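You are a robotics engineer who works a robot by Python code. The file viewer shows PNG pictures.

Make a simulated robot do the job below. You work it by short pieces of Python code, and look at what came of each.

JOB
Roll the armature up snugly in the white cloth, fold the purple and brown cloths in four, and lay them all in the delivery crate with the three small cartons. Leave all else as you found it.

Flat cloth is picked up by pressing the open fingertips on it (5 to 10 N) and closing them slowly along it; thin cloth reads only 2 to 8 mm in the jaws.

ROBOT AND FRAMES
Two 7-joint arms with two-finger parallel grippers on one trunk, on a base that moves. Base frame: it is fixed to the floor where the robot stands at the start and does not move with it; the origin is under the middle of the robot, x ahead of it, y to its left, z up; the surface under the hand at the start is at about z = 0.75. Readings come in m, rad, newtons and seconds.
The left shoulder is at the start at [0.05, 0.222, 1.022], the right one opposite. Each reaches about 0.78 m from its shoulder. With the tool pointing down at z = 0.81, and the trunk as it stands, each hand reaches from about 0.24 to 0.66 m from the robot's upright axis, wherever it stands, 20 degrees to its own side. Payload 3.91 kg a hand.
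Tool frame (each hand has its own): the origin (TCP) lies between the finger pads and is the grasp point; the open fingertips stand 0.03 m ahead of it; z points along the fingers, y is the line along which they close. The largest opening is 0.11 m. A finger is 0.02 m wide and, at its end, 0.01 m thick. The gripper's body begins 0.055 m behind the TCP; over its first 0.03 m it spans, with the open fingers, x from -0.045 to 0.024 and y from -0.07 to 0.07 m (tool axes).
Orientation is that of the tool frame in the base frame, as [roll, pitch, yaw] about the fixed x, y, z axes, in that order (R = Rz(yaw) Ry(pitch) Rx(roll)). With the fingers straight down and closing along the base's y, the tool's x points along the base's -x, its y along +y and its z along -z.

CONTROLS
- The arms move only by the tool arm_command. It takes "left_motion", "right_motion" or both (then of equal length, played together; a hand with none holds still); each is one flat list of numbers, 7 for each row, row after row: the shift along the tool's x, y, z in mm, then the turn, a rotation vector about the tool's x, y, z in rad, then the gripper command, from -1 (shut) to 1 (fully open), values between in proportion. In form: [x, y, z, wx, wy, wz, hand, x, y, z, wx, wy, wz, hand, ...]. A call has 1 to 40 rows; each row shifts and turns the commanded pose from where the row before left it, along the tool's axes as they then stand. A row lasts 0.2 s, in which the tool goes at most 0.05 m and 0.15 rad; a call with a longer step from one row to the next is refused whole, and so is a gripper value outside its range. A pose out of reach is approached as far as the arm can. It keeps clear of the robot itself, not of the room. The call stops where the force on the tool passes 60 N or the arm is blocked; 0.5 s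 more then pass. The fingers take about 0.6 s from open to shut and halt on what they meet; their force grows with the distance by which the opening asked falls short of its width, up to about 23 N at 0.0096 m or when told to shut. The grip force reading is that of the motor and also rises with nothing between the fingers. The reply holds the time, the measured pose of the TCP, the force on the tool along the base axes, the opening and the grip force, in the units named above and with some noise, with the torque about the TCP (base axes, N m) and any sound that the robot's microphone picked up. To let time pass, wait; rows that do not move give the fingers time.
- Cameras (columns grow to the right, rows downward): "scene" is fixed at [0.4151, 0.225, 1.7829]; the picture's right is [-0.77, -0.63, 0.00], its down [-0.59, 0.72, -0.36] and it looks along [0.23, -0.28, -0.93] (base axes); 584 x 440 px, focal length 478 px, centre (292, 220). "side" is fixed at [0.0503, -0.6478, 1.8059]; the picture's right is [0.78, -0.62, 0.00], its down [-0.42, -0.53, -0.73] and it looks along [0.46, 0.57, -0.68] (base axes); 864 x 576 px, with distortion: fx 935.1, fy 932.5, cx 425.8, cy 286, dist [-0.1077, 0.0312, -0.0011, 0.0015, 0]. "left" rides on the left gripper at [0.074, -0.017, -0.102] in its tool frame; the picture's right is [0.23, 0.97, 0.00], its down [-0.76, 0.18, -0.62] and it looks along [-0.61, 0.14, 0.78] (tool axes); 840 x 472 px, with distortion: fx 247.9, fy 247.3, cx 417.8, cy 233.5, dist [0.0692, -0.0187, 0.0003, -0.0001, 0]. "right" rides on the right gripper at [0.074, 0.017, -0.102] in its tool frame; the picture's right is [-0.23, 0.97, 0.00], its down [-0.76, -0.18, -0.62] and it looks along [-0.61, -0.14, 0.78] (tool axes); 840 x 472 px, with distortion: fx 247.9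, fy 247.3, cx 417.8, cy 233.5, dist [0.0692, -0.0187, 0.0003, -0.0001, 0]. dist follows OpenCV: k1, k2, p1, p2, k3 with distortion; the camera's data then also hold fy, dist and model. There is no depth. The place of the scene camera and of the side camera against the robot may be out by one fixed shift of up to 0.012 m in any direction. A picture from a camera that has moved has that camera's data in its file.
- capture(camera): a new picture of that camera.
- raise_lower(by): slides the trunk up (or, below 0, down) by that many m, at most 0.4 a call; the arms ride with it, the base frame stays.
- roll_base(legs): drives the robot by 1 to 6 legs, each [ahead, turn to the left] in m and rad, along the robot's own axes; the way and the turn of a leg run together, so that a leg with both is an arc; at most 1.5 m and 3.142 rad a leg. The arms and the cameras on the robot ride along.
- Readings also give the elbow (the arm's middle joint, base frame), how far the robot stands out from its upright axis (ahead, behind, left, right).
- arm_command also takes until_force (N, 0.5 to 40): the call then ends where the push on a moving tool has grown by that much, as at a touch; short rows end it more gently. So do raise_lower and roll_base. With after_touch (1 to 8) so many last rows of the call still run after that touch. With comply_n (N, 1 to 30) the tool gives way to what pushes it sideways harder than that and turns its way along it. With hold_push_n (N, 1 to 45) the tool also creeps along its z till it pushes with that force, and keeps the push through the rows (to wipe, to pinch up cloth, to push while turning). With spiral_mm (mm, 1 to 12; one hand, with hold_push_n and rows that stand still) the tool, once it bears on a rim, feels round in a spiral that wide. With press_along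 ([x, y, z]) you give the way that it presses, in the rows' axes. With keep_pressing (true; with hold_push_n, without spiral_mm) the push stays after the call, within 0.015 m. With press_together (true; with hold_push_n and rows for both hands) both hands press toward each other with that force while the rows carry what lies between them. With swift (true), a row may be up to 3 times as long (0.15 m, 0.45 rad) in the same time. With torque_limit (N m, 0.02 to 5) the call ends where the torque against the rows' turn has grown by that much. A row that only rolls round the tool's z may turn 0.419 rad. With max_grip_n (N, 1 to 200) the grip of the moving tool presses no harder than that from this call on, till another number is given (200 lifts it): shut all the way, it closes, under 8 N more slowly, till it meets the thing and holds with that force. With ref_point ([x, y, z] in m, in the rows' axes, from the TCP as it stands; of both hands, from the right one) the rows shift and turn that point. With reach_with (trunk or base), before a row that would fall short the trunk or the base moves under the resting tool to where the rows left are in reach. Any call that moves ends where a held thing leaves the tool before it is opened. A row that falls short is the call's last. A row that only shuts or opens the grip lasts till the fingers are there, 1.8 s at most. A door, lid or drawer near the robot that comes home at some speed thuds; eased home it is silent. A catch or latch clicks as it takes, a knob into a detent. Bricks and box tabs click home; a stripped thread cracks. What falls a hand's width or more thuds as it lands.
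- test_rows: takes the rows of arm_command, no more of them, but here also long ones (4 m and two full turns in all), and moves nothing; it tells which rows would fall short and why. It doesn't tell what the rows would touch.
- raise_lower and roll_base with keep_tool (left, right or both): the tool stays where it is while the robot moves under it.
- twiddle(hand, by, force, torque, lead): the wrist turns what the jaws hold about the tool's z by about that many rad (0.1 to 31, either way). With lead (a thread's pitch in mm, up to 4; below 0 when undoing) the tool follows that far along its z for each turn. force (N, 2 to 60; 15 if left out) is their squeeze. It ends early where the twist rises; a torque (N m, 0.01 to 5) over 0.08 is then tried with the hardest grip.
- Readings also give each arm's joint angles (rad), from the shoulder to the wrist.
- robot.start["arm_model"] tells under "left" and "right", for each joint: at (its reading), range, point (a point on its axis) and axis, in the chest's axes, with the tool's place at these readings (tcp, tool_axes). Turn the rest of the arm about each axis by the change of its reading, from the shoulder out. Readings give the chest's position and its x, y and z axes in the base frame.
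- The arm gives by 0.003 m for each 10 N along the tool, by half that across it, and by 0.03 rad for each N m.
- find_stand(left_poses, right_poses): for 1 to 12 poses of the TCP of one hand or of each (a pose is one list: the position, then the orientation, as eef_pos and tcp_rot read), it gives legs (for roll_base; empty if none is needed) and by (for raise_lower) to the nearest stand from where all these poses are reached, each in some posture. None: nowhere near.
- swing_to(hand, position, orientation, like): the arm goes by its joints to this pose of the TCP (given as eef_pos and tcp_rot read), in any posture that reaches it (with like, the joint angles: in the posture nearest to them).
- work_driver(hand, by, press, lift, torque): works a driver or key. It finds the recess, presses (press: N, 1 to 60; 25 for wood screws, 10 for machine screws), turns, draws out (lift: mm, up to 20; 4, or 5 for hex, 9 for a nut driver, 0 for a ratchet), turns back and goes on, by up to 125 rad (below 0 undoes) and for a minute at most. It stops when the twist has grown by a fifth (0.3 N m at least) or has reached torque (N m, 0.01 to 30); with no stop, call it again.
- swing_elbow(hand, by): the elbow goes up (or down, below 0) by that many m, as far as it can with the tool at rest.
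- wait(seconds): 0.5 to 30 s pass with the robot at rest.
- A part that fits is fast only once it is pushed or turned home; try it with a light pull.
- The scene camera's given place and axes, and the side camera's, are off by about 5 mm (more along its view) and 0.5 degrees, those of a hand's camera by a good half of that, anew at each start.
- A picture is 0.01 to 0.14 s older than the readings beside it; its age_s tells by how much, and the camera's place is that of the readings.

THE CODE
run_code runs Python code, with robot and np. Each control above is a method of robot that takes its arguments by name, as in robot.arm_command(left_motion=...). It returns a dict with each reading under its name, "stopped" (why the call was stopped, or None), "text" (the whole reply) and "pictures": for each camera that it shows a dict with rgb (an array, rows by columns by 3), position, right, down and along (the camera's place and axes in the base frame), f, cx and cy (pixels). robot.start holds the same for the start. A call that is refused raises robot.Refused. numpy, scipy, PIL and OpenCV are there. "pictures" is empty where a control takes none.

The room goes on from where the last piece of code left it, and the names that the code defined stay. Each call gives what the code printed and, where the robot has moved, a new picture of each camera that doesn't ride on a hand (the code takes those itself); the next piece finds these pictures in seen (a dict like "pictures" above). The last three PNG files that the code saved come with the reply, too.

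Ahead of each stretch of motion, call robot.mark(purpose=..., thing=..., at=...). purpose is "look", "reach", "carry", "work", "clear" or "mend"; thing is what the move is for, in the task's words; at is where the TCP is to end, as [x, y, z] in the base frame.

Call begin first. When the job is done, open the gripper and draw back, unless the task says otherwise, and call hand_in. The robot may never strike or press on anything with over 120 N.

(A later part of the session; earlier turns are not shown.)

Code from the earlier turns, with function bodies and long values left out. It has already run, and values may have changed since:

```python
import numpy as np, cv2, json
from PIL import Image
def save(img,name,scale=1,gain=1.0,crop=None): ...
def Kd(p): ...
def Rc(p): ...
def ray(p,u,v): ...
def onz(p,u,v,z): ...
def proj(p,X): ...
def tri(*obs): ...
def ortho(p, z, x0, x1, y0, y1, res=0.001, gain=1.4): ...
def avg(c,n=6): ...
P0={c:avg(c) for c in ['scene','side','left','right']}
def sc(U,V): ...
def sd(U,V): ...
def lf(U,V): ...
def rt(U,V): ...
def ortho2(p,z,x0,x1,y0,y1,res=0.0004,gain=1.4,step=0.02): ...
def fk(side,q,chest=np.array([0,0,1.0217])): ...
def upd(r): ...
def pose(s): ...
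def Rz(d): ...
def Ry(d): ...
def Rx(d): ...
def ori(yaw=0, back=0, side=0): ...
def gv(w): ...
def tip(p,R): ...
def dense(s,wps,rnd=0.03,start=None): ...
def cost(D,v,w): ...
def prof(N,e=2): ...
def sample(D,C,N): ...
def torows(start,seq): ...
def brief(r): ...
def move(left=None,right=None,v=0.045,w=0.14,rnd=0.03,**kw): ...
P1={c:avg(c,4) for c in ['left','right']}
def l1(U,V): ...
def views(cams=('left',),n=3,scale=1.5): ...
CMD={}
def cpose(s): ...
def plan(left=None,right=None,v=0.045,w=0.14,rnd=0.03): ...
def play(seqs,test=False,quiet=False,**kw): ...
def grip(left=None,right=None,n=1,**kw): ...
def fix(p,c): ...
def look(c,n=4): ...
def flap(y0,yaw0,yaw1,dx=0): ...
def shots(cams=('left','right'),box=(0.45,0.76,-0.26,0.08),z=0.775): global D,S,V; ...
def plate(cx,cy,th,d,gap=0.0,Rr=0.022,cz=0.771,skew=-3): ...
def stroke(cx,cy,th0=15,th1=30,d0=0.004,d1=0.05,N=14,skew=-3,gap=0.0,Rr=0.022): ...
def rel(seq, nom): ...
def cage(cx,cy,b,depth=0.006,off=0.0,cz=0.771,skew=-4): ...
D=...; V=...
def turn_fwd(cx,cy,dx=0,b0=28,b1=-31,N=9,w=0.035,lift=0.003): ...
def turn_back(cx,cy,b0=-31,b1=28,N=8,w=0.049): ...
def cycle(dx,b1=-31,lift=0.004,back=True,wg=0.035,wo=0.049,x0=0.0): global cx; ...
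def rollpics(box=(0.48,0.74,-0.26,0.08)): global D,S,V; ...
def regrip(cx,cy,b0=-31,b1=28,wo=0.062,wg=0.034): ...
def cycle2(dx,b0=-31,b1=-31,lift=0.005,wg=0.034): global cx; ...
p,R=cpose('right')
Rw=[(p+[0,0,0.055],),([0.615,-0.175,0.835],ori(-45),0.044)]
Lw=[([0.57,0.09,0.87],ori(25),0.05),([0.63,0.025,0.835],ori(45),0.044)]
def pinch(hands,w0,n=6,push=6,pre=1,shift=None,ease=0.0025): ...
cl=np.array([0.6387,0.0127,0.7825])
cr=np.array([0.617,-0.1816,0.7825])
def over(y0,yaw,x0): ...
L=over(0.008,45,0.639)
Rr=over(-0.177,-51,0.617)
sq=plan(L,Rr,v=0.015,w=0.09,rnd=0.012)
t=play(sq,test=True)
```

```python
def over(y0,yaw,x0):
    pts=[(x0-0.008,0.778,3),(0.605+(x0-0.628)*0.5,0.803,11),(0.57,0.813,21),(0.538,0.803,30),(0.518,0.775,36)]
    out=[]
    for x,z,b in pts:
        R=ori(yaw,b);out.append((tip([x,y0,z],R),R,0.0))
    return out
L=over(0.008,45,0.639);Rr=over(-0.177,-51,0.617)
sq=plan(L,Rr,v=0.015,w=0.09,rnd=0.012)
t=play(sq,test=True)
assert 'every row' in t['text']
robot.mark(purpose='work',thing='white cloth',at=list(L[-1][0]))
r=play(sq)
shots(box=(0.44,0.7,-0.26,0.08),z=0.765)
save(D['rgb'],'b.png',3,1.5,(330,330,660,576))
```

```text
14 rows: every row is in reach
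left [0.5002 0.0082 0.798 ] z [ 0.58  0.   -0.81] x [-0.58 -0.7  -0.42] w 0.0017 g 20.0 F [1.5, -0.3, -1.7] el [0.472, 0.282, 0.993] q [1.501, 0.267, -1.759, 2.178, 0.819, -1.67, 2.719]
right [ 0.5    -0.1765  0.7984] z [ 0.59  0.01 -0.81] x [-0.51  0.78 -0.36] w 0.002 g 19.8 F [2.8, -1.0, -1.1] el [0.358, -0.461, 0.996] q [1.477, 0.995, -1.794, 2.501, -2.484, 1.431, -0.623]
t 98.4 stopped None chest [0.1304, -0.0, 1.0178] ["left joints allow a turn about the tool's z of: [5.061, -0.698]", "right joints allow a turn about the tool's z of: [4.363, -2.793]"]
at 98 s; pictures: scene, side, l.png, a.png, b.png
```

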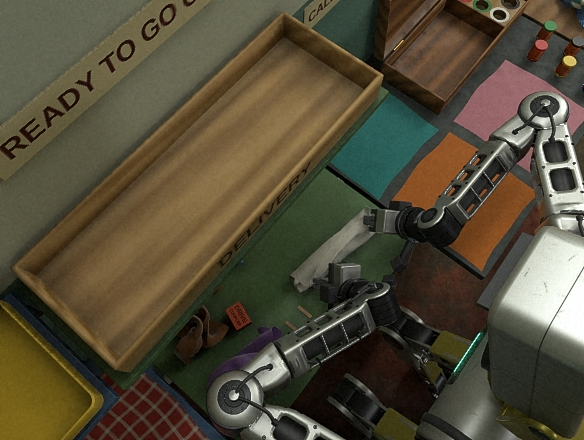

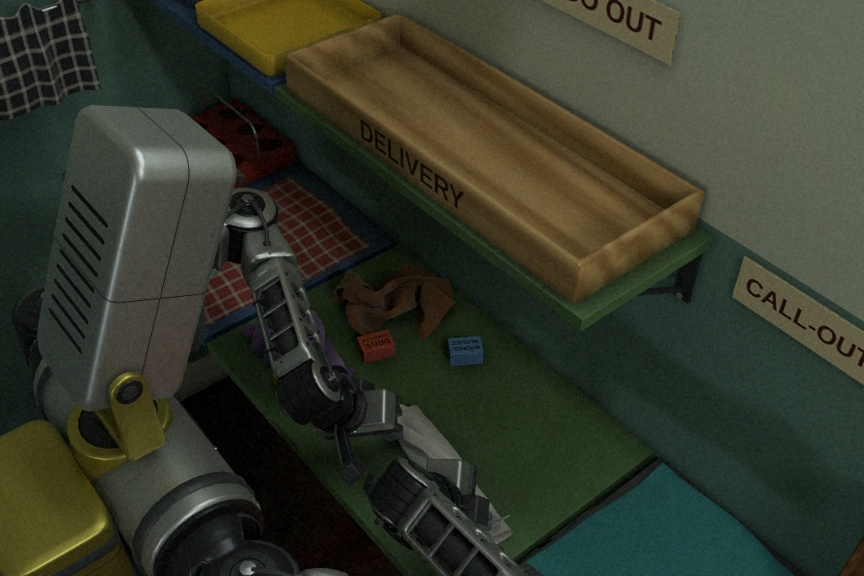

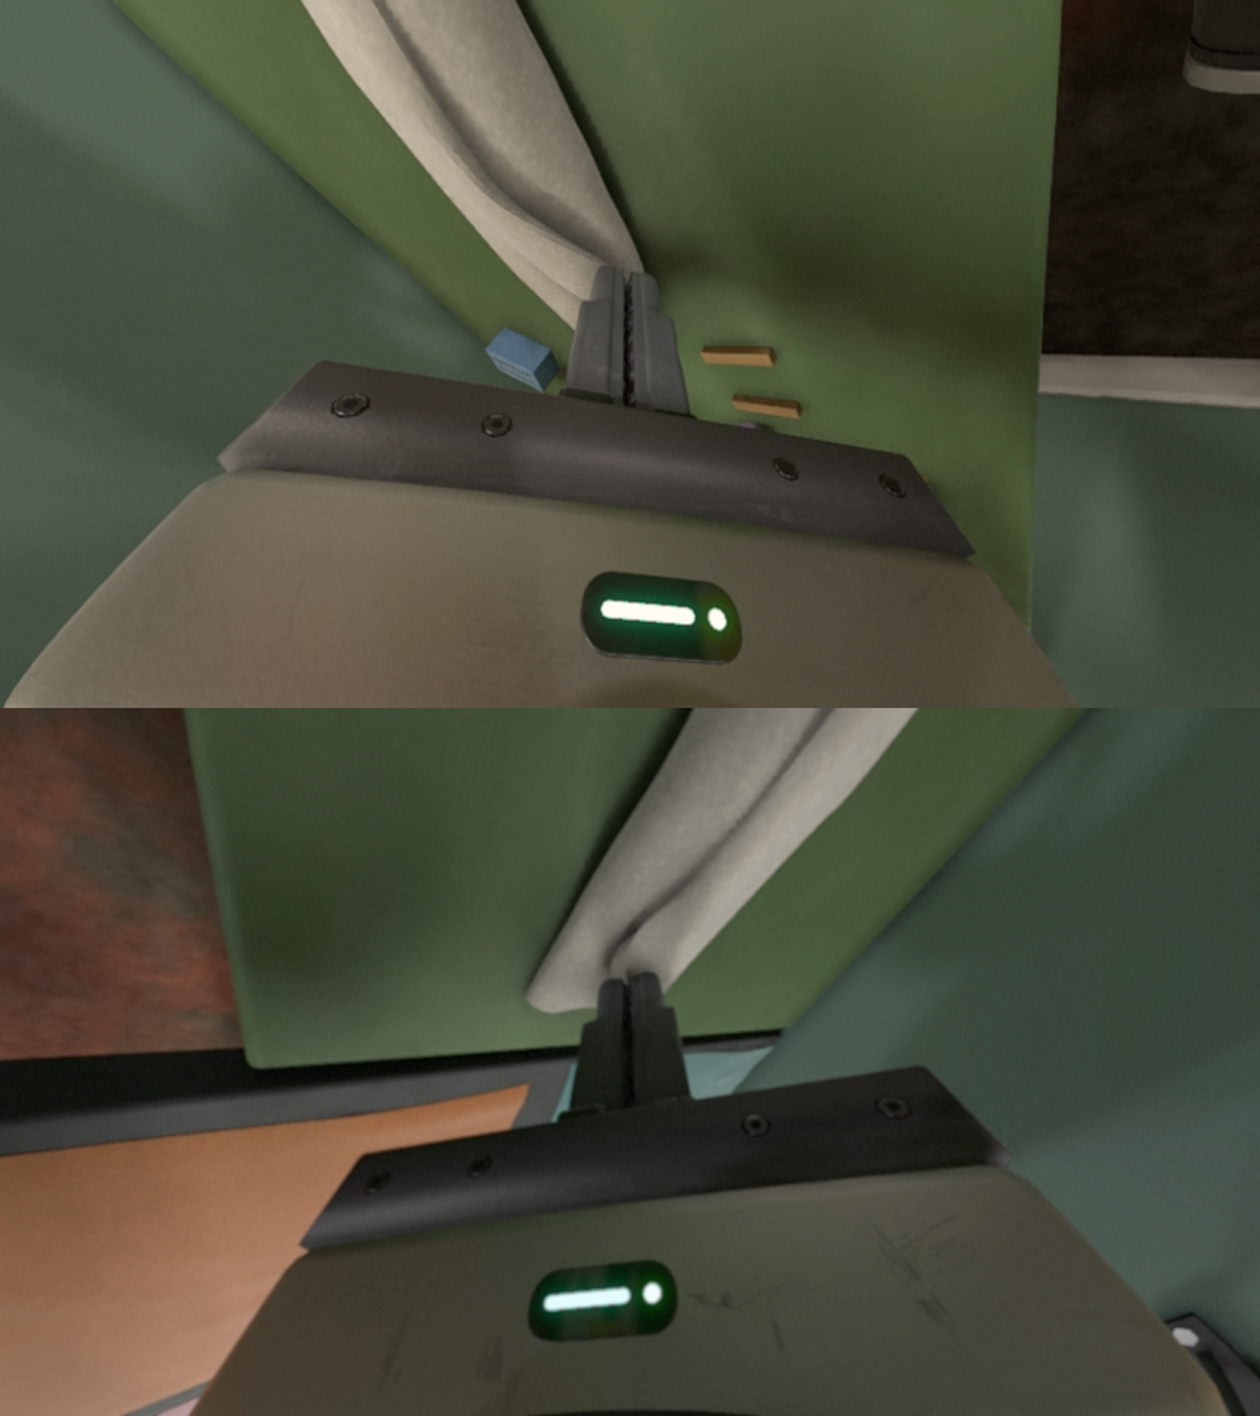

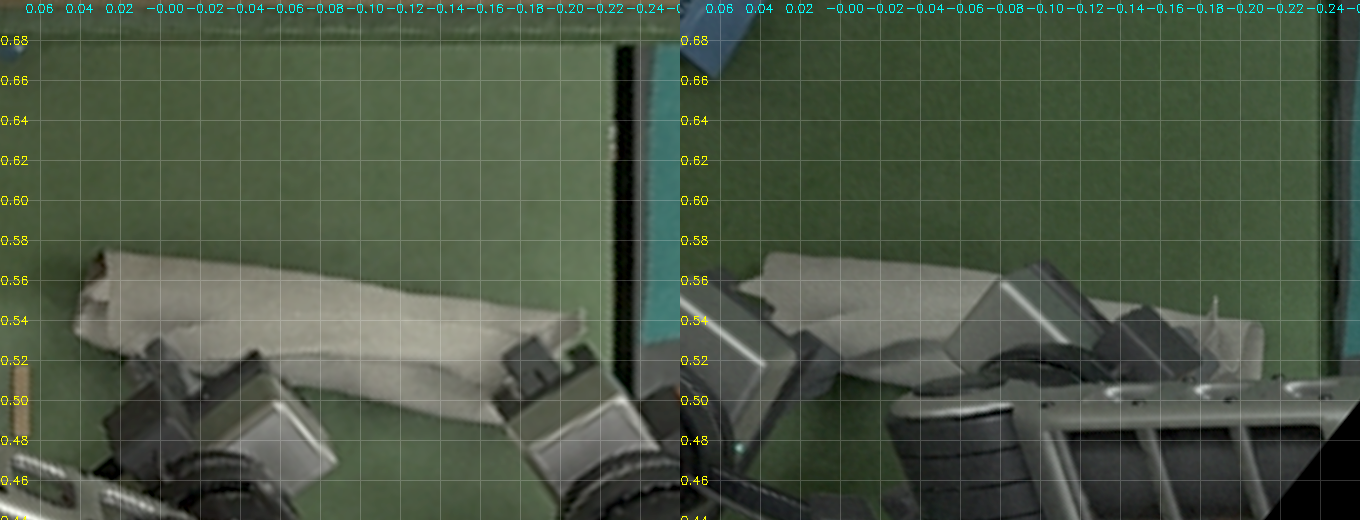

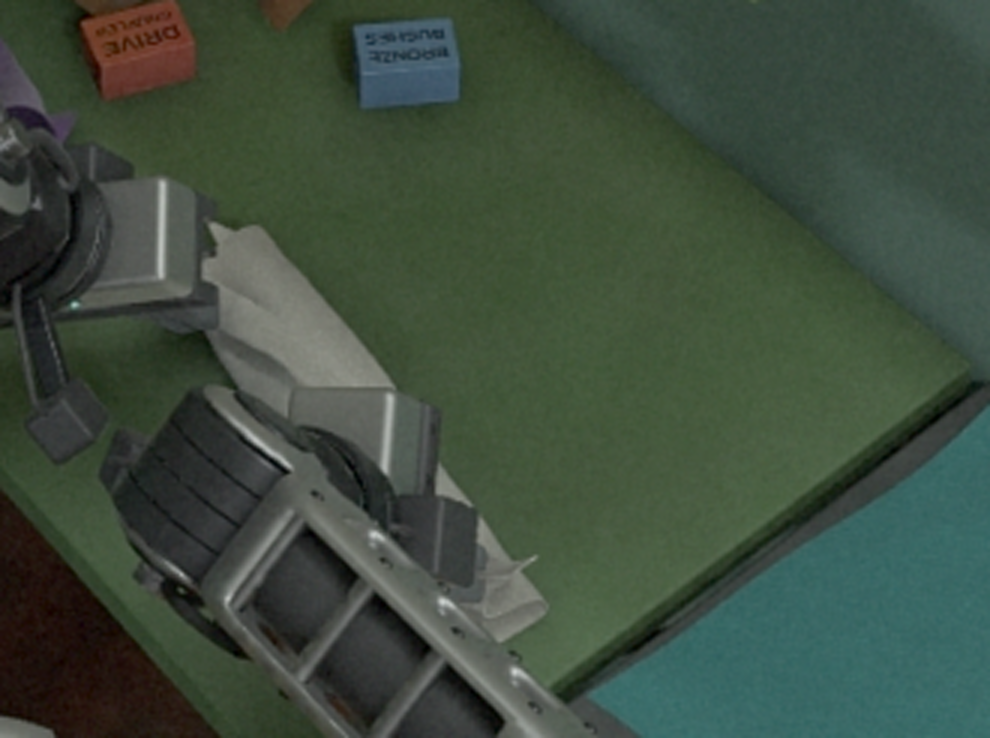

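```python
def wp(pts,y0,yaw):
    out=[]
    for x,z,b in pts:
        R=ori(yaw,b);out.append((tip([x,y0,z],R),R,0.0))
    return out
L=wp([(0.502,0.797,30),(0.478,0.796,24),(0.463,0.778,20),(0.463,0.762,20)],0.007,45)
Rr=wp([(0.508,0.797,30),(0.486,0.796,24),(0.472,0.778,20),(0.471,0.762,20)],-0.177,-51)
sq=plan(L,Rr,v=0.010,w=0.09,rnd=0.008)
t=play(sq,test=True)
assert 'every row' in t['text']
robot.mark(purpose='work',thing='white cloth',at=list(L[-1][0]))
r=play(sq)
shots(box=(0.40,0.66,-0.26,0.08),z=0.765)
save(D['rgb'],'b.png',3,1.5,(300,330,630,576))
```

```text
11 rows: every row is in reach
left [0.4527 0.0067 0.7891] z [ 0.34  0.   -0.94] x [-0.67 -0.7  -0.24] w 0.0017 g 19.6 F [0.9, 0.8, -0.5] el [0.47, 0.283, 0.98] q [1.442, 0.272, -1.662, 2.189, 1.073, -1.662, 2.697]
right [ 0.4606 -0.1765  0.7888] z [ 0.34  0.01 -0.94] x [-0.59  0.78 -0.21] w 0.002 g 20.1 F [-1.3, -3.1, 0.1] el [0.3581, -0.461, 1.002] q [1.494, 0.997, -1.738, 2.487, -2.131, 1.443, -0.7]
t 100.8 stopped None chest [0.1304, 0.0, 1.0192] ["left joints allow a turn about the tool's z of: [5.934, -0.524]", "right joints allow a turn about the tool's z of: [4.189, -2.618]"]
at 101 s; pictures: scene, side, l.png, a.png, b.png
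```

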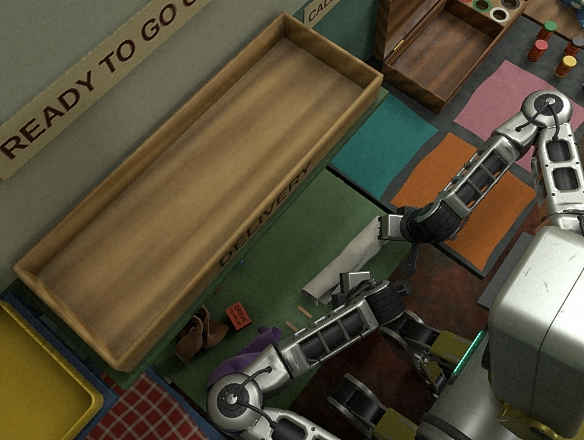

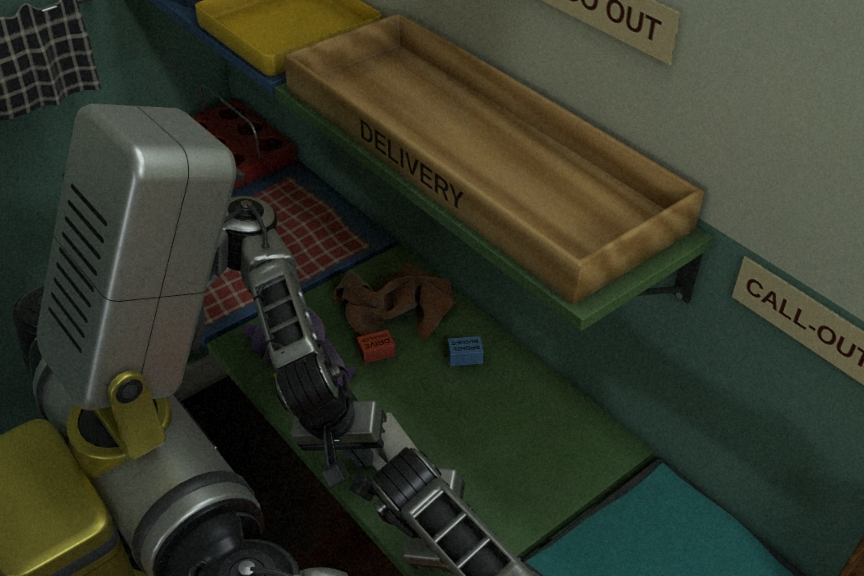

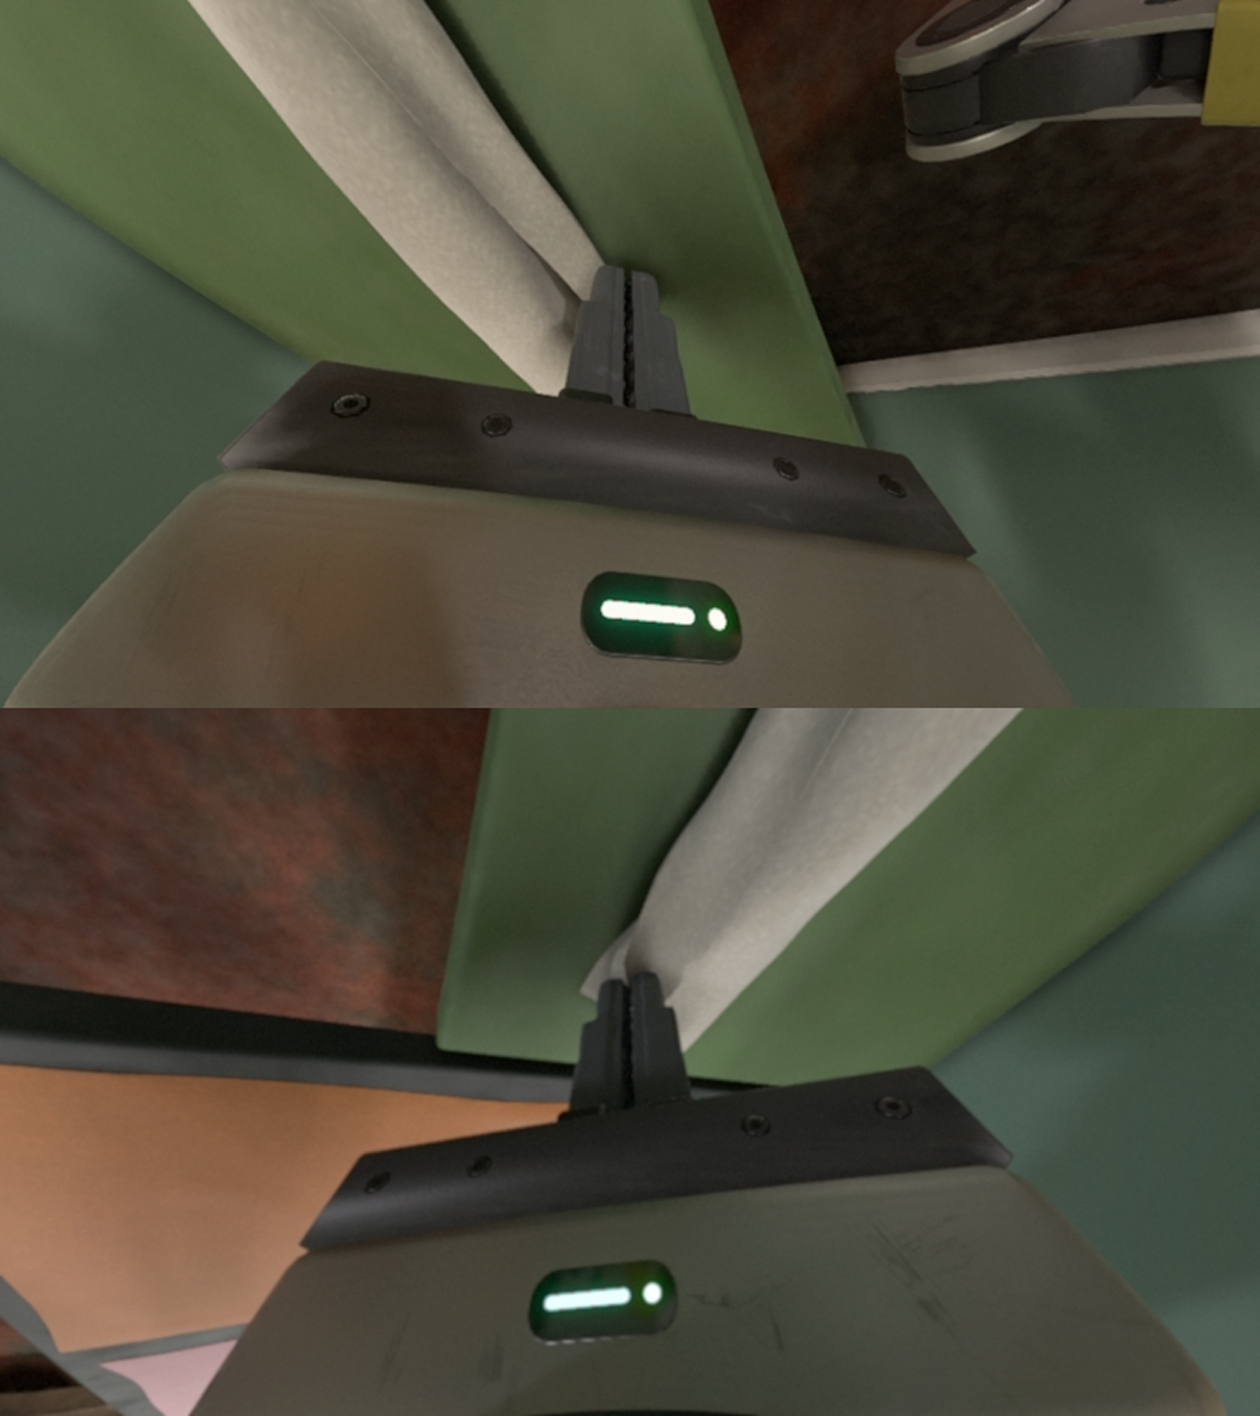

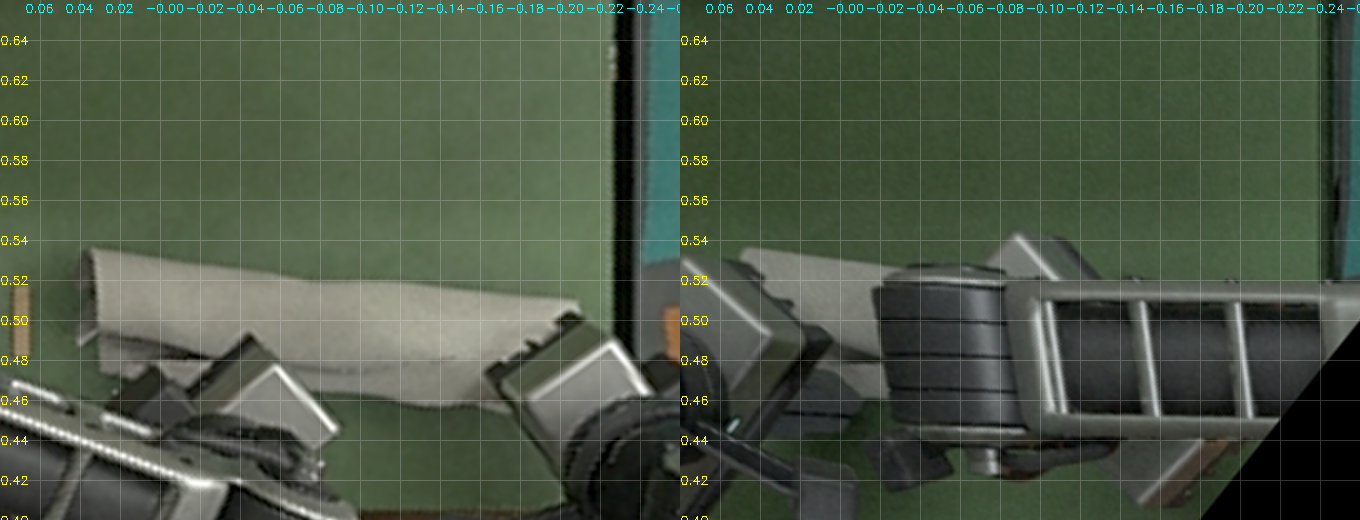

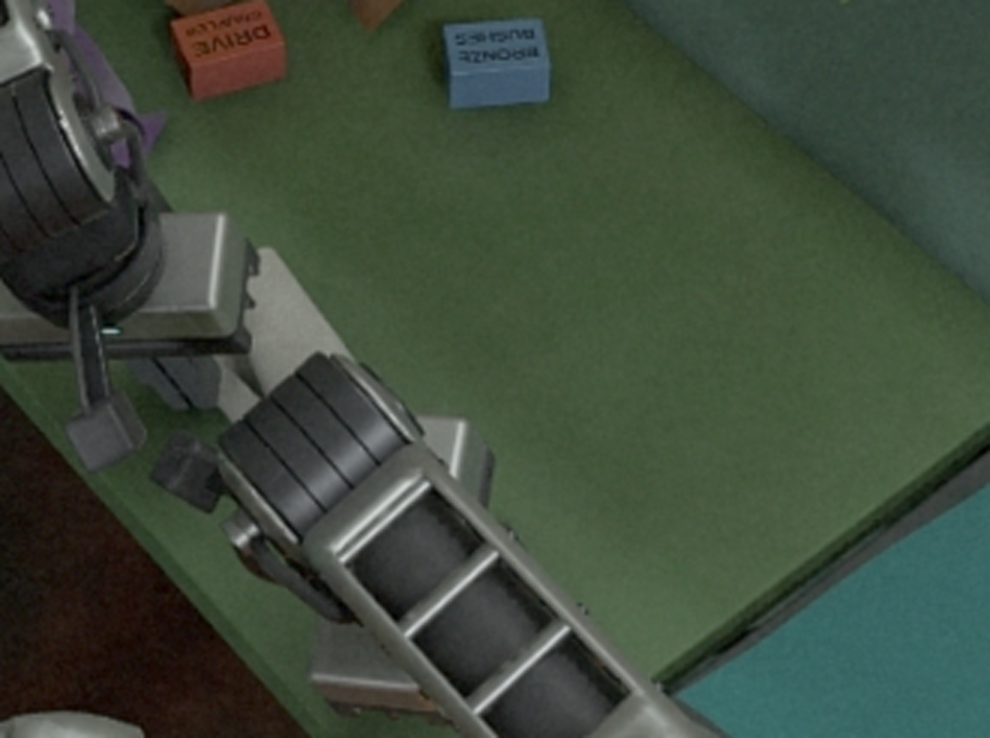

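```python
pl,Rl=cpose('left');pr,Rr_=cpose('right')
robot.mark(purpose='clear',thing='white cloth',at=[0.46,0.13,0.88])
r=play({'left':[(pl+[-0.004,0,0],Rl,0.012),(pl+[-0.011,0,0],Rl,0.028),(pl+[-0.012,0,0.001],Rl,0.028)],'right':[(pr+[-0.004,0,0],Rr_,0.012),(pr+[-0.011,0,0],Rr_,0.028),(pr+[-0.012,0,0.001],Rr_,0.028)]},quiet=True)
pc,Rc_=cage(0.499,-0.072,0,depth=-0.05)
Lw=[(pl+[-0.018,0.002,0.035],),([0.45,0.09,0.87],ori(15,5),0.06),([0.456,0.179,0.865],ori(0),0.07)]
Rw=[(pr+[-0.014,-0.002,0.04],),([0.47,-0.14,0.86],ori(-70,8),0.06),(pc,Rc_,0.066)]
sq=plan(Lw,Rw,v=0.035,rnd=0.02)
t=play(sq,test=True)
assert 'every row' in t['text']
r=play(sq)
shots(box=(0.40,0.62,-0.26,0.08),z=0.765)
Image.fromarray(np.vstack([ortho2(V['left'],0.77,0.4,0.6,-0.26,0.08,0.0004),ortho2(V['right'],0.77,0.4,0.6,-0.26,0.08,0.0004)])).save('b.png')
```

```text
10 rows: right hand would fall short: row 1, 2 (row 1: joint 4 at its end (1 is at the shoulder); short by 0.007 m and 0.0 rad; another posture of the arm reaches the last pose; with reach_with the robot looks for a place from which the rows are in reach)
Traceback (most recent call last):
  File "code42", line 10, in <module>
    assert 'every row' in t['text']
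           ^^^^^^^^^^^^^^^^^^^^^^^^
AssertionError
at 102 s; pictures: scene, side
```

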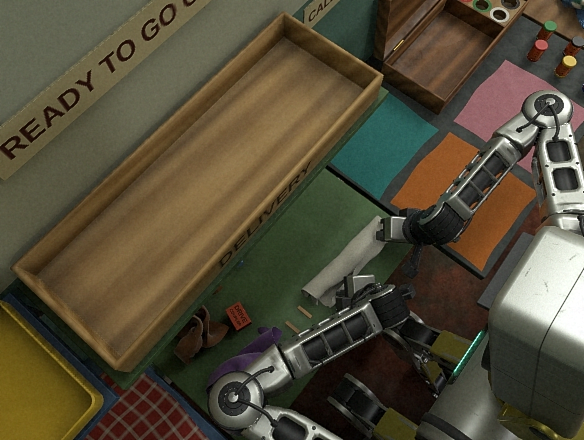

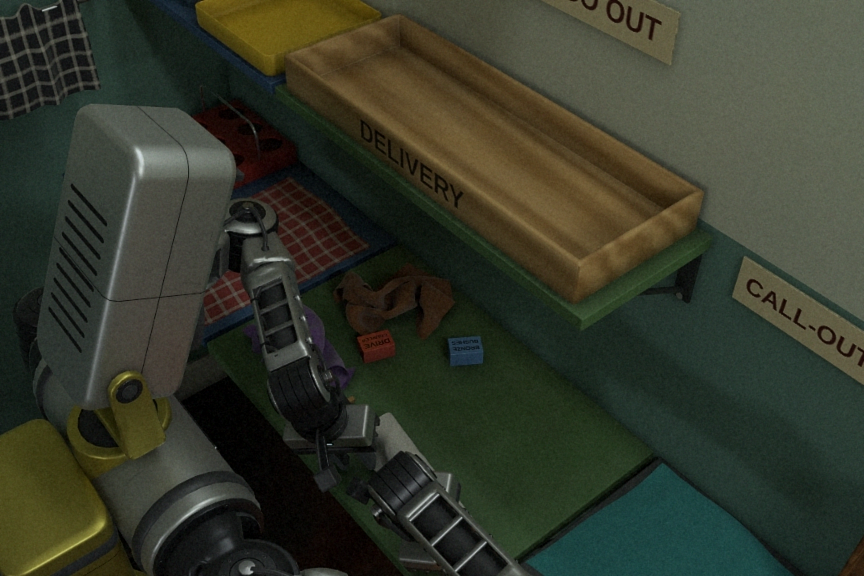

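```python
pr,Rr_=pose('right');CMD.pop('right',None)
Rw=[(pr+[0.002,-0.002,0.04],ori(-53,8)),([0.475,-0.13,0.86],ori(-72,2),0.06),(pc,Rc_,0.066)]
sq=plan(Lw,Rw,v=0.035,rnd=0.02)
t=play(sq,test=True)
assert 'every row' in t['text']
r=play(sq)
shots(box=(0.40,0.62,-0.26,0.08),z=0.765)
Image.fromarray(np.vstack([ortho2(V['left'],0.77,0.4,0.6,-0.26,0.08,0.0004),ortho2(V['right'],0.77,0.4,0.6,-0.26,0.08,0.0004)])).save('b.png')
```

```text
10 rows: every row is in reach
left [0.4575 0.1799 0.863 ] z [-0.01 -0.   -1.  ] x [-1.  0.  0.] w 0.0699 g 0.0 F [-1.5, -1.8, -1.6] el [0.37, 0.452, 1.014] q [1.529, 0.946, -1.386, 2.271, 1.656, -1.702, 1.325]
right [ 0.499  -0.0709  0.8511] z [-0. -0. -1.] x [ 0.07  1.   -0.  ] w 0.067 g 0.0 F [-1.1, -1.7, -2.0] el [0.447, -0.354, 1.038] q [1.646, 0.525, -1.574, 1.984, -1.499, 1.581, -0.042]
t 104.3 stopped None chest [0.1304, 0.0, 1.0181] ["left joints allow a turn about the tool's z of: [4.189, -1.571]", "right joints allow a turn about the tool's z of: [2.967, -2.967]"]
at 104 s; pictures: scene, side, l.png, a.png, b.png
```

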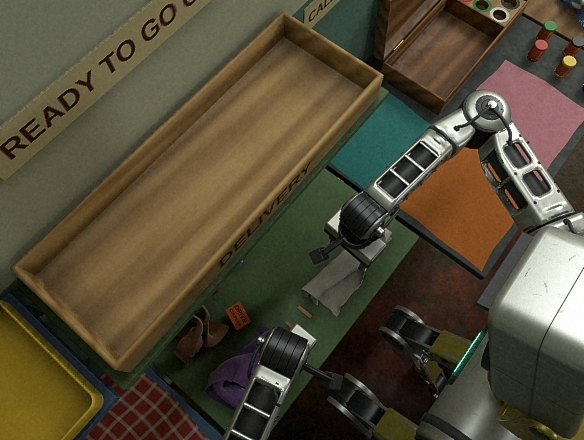

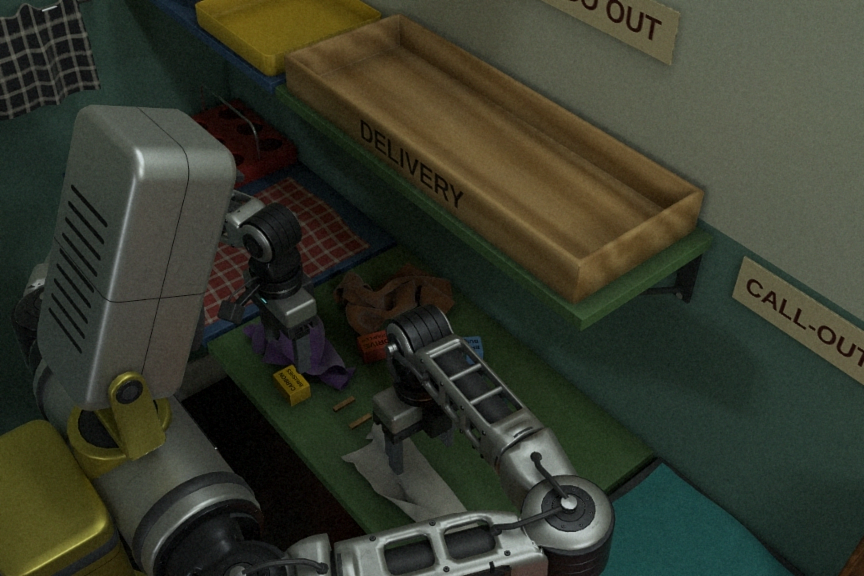

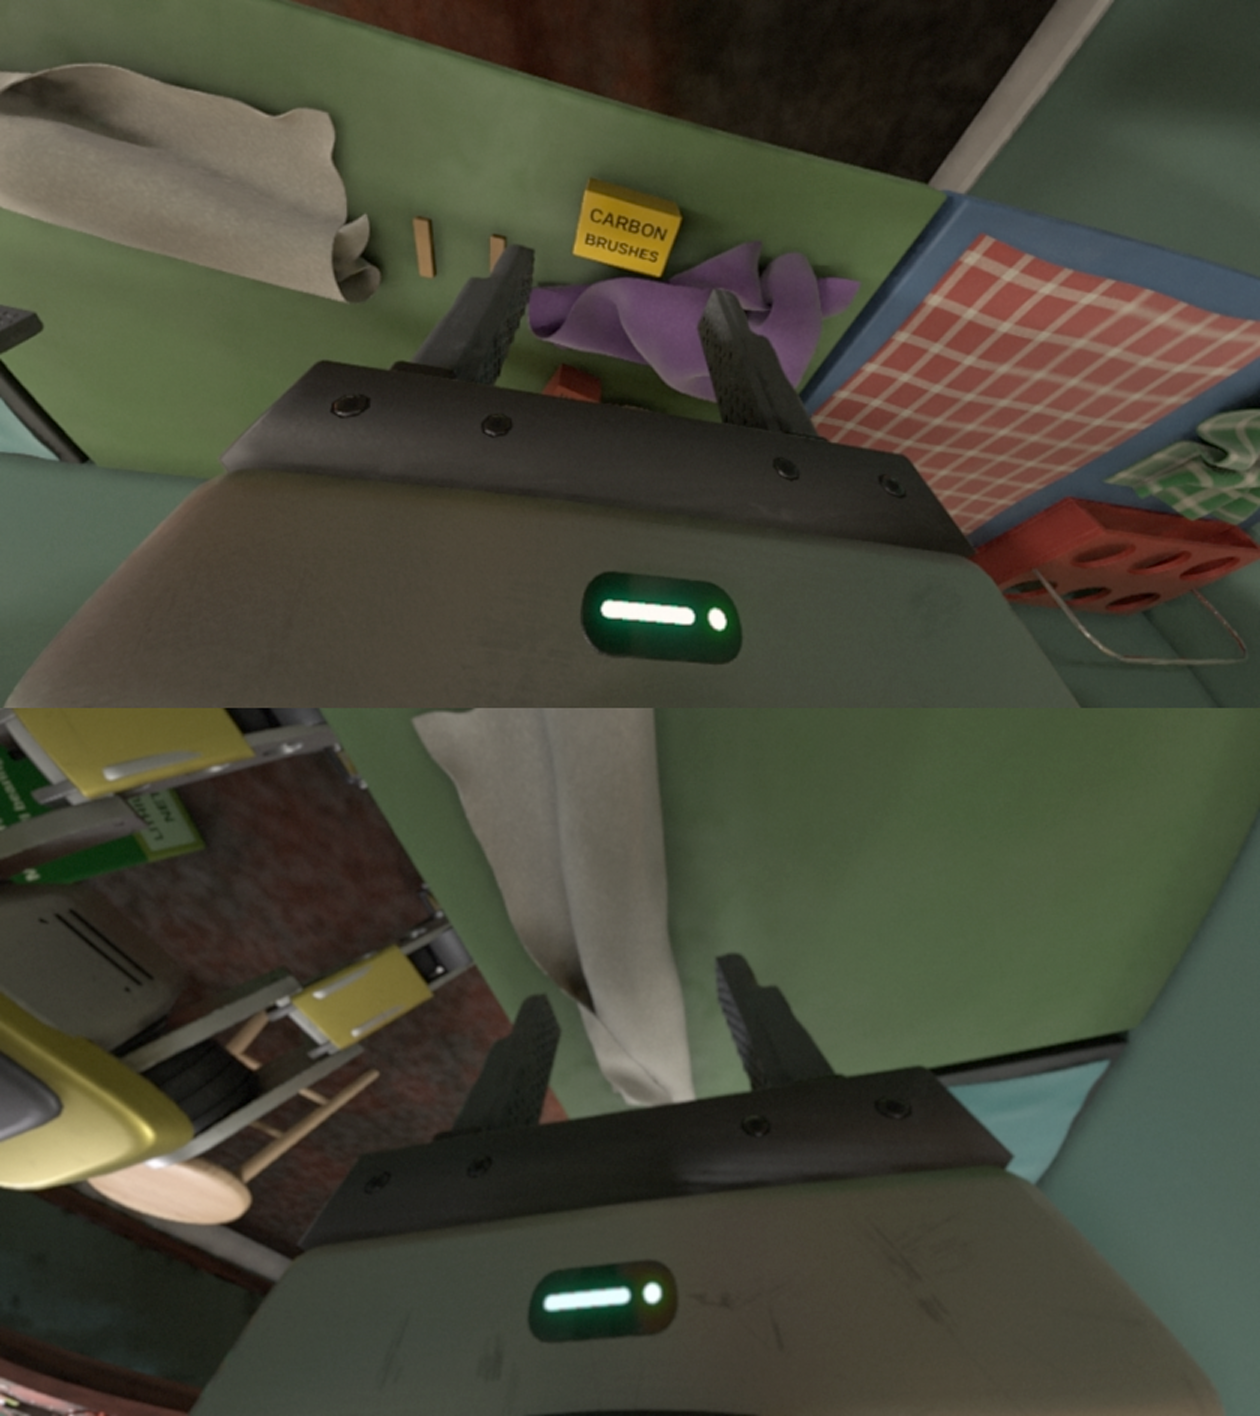

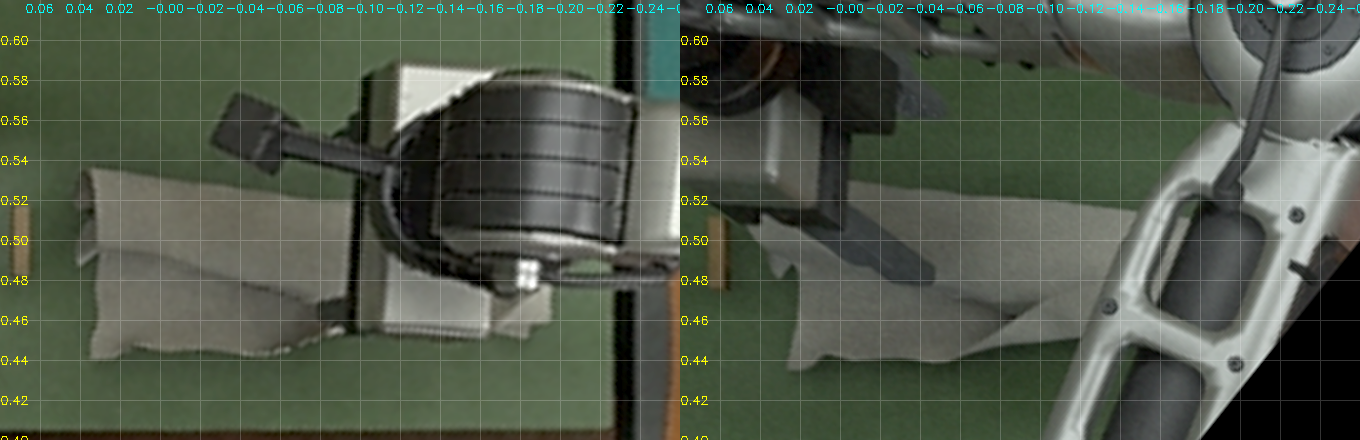

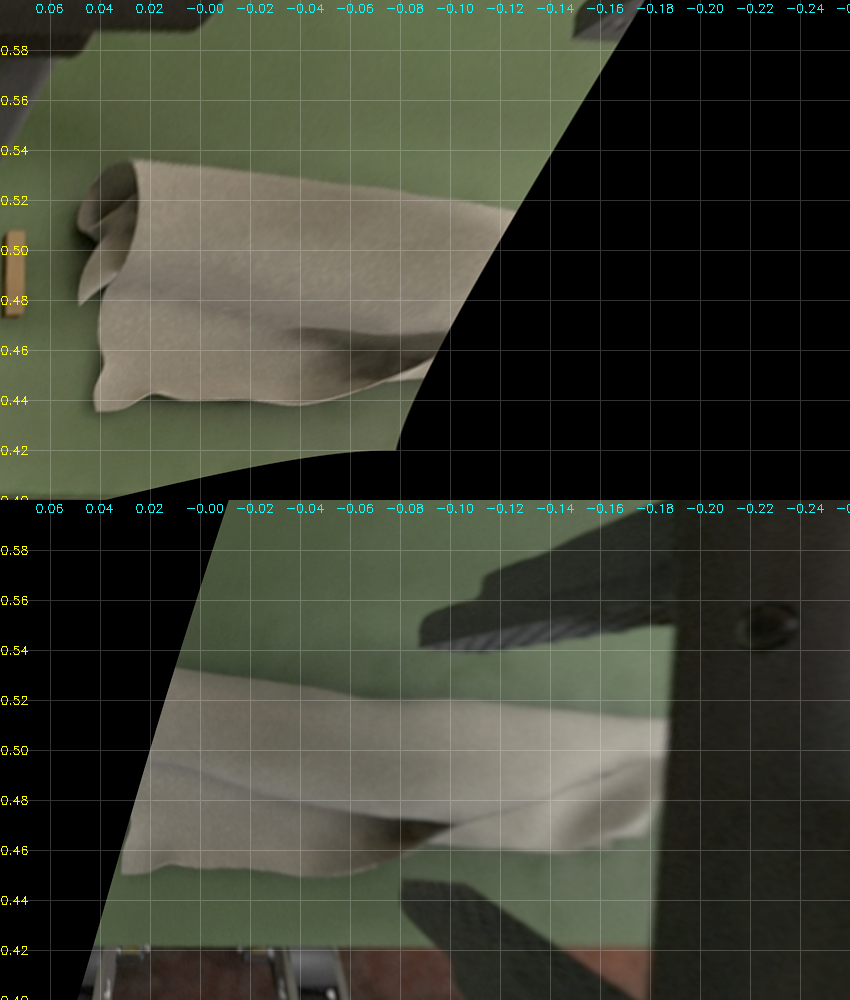

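```python
cx,cy=0.498,-0.071
pc,Rc_=cage(cx,cy,22,depth=0.008,skew=-5,cz=0.772)
robot.mark(purpose='reach',thing='armature in the white cloth',at=list(pc))
r=move(right=[cage(cx,cy,10,depth=-0.022,skew=-5)+(0.056,),(pc,Rc_,0.053)],v=0.014,w=0.08,rnd=0.008,quiet=True)
r=grip(right=0.033)
pu,Ru=cage(cx-0.005,cy,30,depth=0.008,skew=-1,cz=0.86)
robot.mark(purpose='carry',thing='armature in the white cloth',at=list(pu))
r=move(right=[(pu,Ru)],v=0.02)
shots(box=(0.40,0.62,-0.26,0.08),z=0.85)
save(D['rgb'],'b.png',3,1.5,(280,330,610,576))
```

```text
left [0.4574 0.1796 0.863 ] z [-0.  0. -1.] x [-1.  0.  0.] w 0.0699 g 0.0 F [-1.3, -1.9, -0.9] el [0.37, 0.452, 1.018] q [1.559, 0.948, -1.414, 2.271, 1.665, -1.688, 1.325]
right [ 0.4888 -0.07    0.7929] z [ 0.37 -0.03 -0.93] x [ 0.09  1.   -0.  ] w 0.0397 g 15.4 F [-0.5, -0.9, -1.2] el [0.452, -0.345, 1.021] q [1.6, 0.49, -1.787, 2.246, -2.047, 1.513, 0.321]
t 106.7 stopped None chest [0.1304, 0.0, 1.017] ["right joints allow a turn about the tool's z of: [2.967, -3.491]"]
left [0.4576 0.1796 0.8629] z [-0.  0. -1.] x [-1.  0.  0.] w 0.0699 g 0.0 F [-1.5, -1.5, -0.7] el [0.37, 0.452, 1.018] q [1.559, 0.948, -1.414, 2.269, 1.665, -1.688, 1.325]
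right [ 0.4818 -0.0703  0.8791] z [ 0.5  -0.01 -0.87] x [ 0.01  1.   -0.  ] w 0.04 g 14.0 F [0.2, -2.3, -7.1] el [0.4451, -0.35, 1.069] q [1.772, 0.51, -1.634, 2.365, -1.92, 1.628, 0.295]
t 108.7 stopped None chest [0.1306, -0.0001, 1.017] ["right joints allow a turn about the tool's z of: [2.793, -3.316]"]
at 109 s; pictures: scene, side, l.png, a.png, b.png
```

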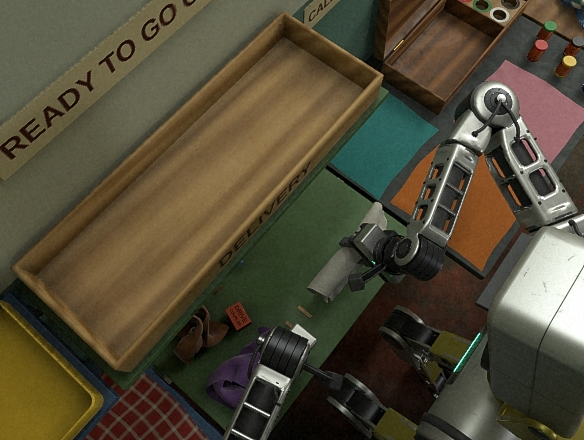

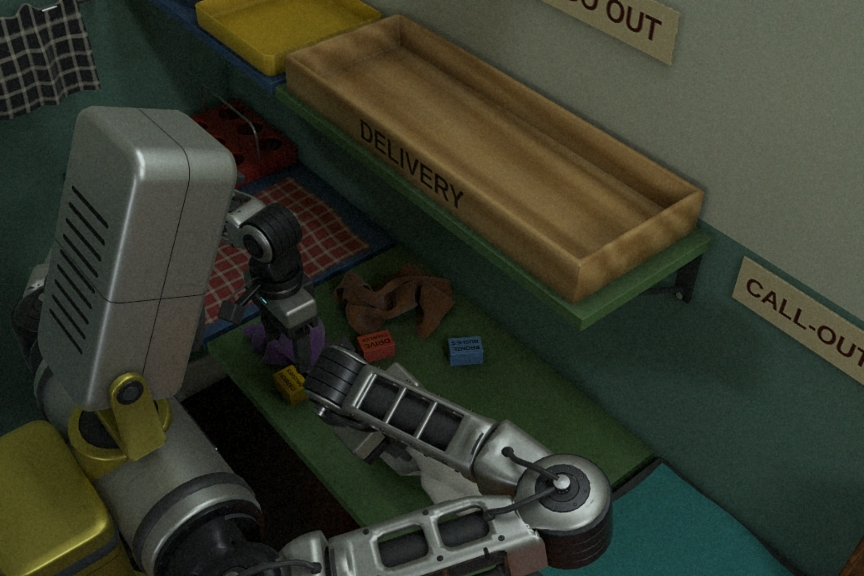

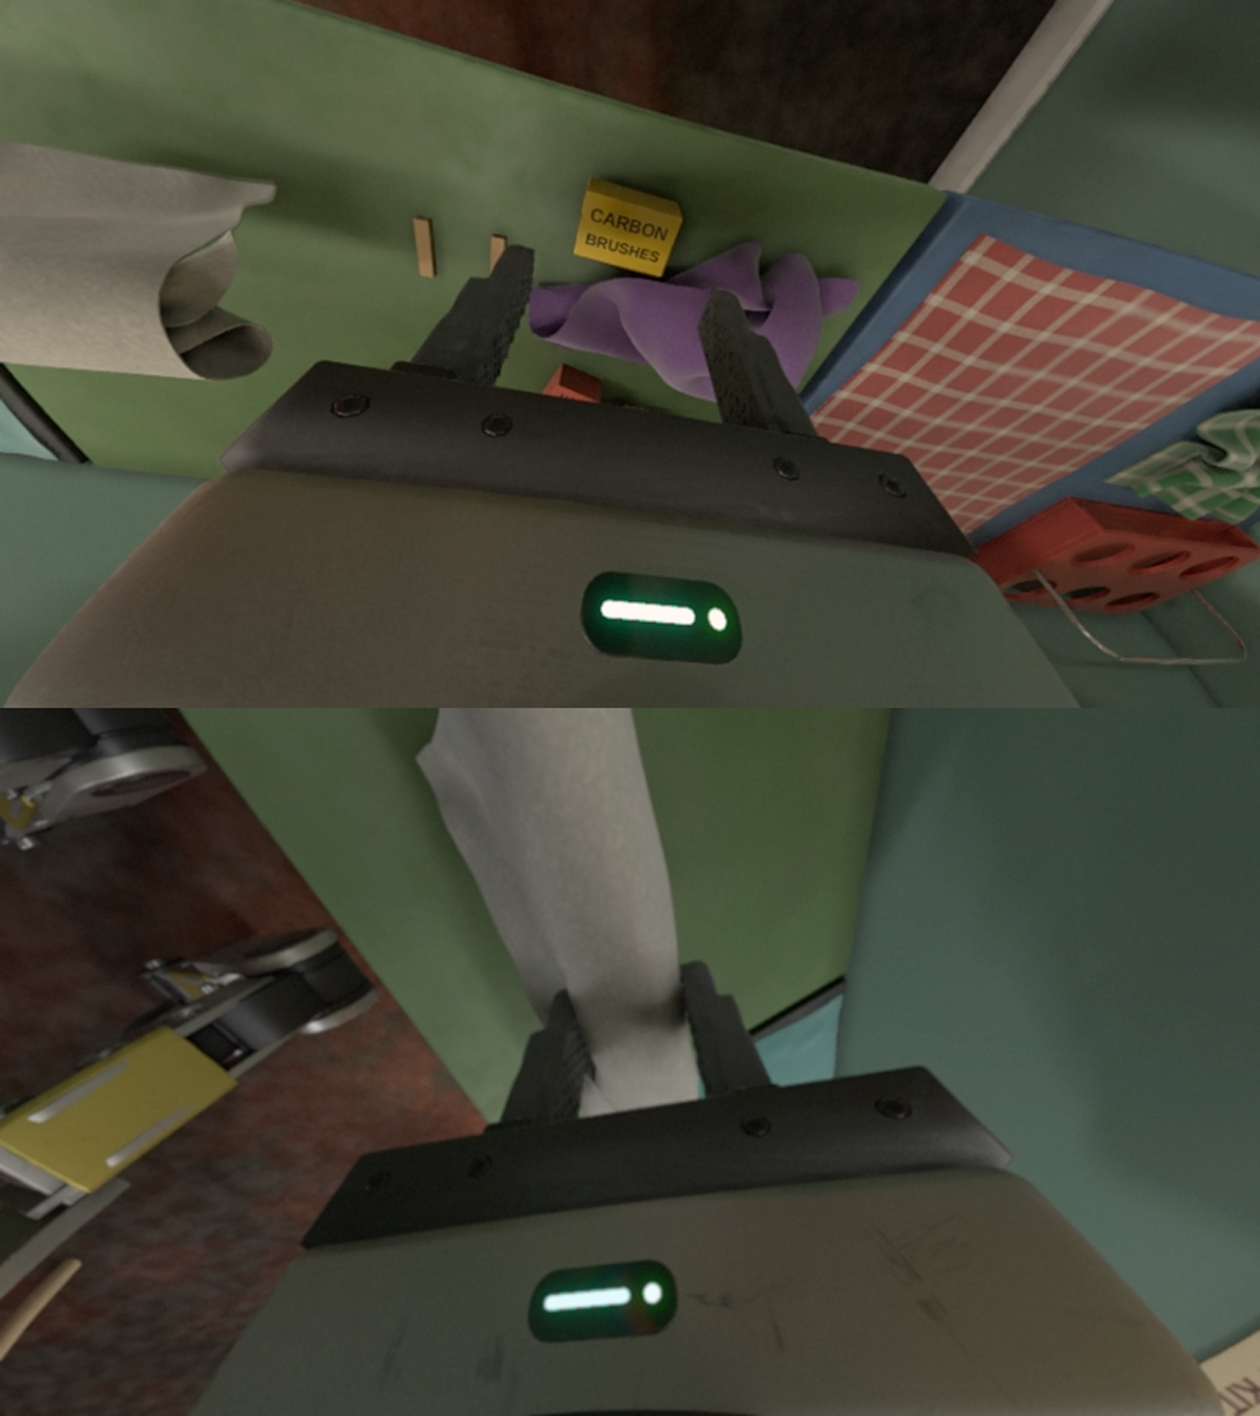

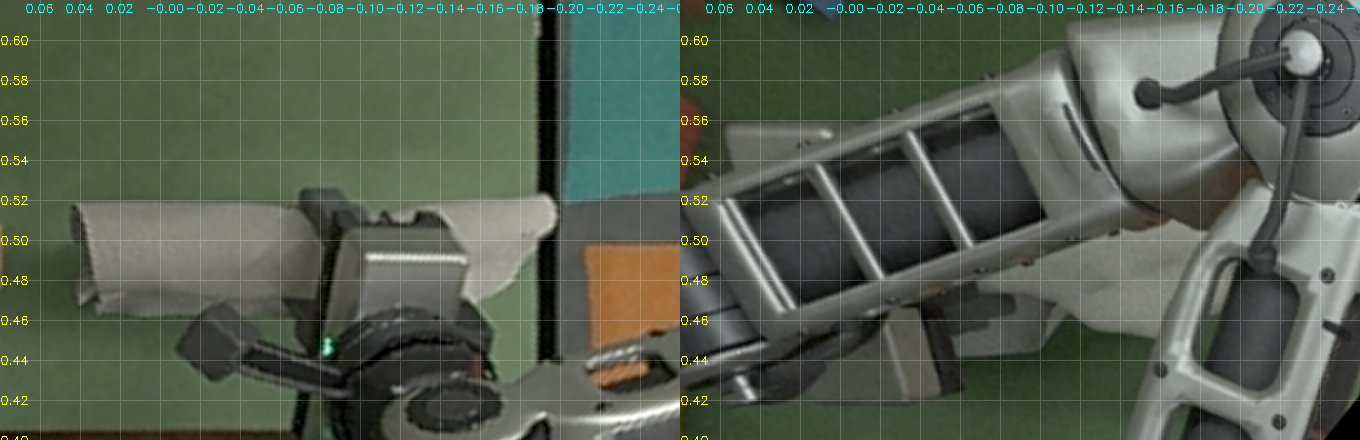

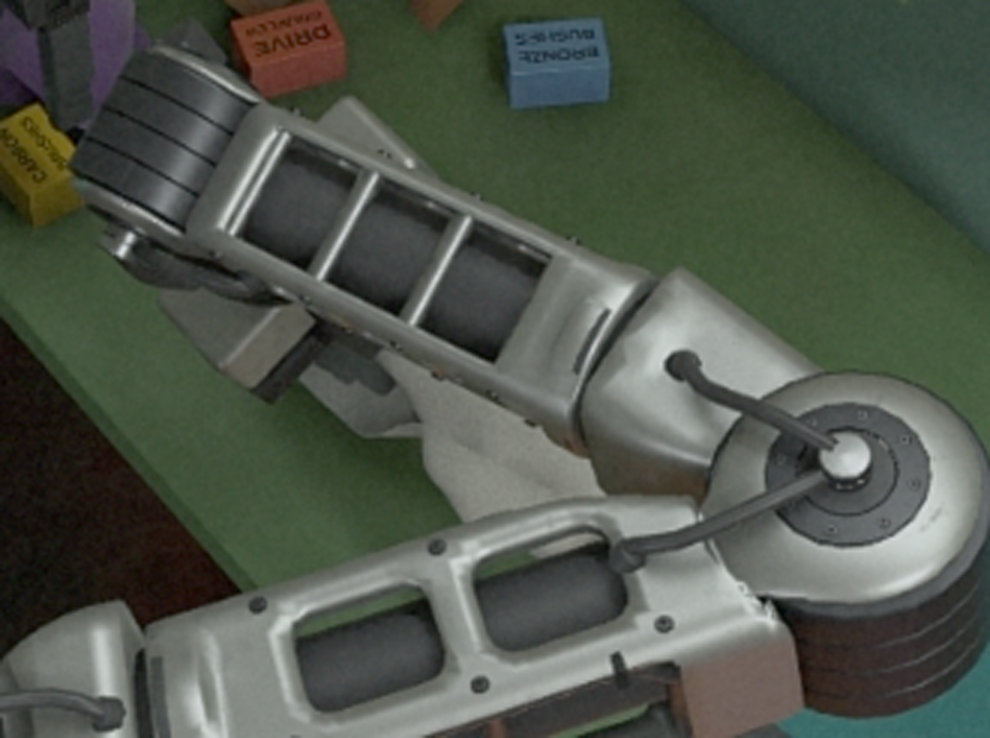

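```python
Image.fromarray(np.hstack([ortho2(V['left'],0.775,0.41,0.76,0.02,0.25,0.0005),ortho2(P1['left'],0.775,0.41,0.76,0.02,0.25,0.0005),ortho2(fix(P0['side'],'side'),0.775,0.41,0.76,0.02,0.25,0.0005)])).save('a.png')
```

```text
at 109 s; pictures: a.png
```

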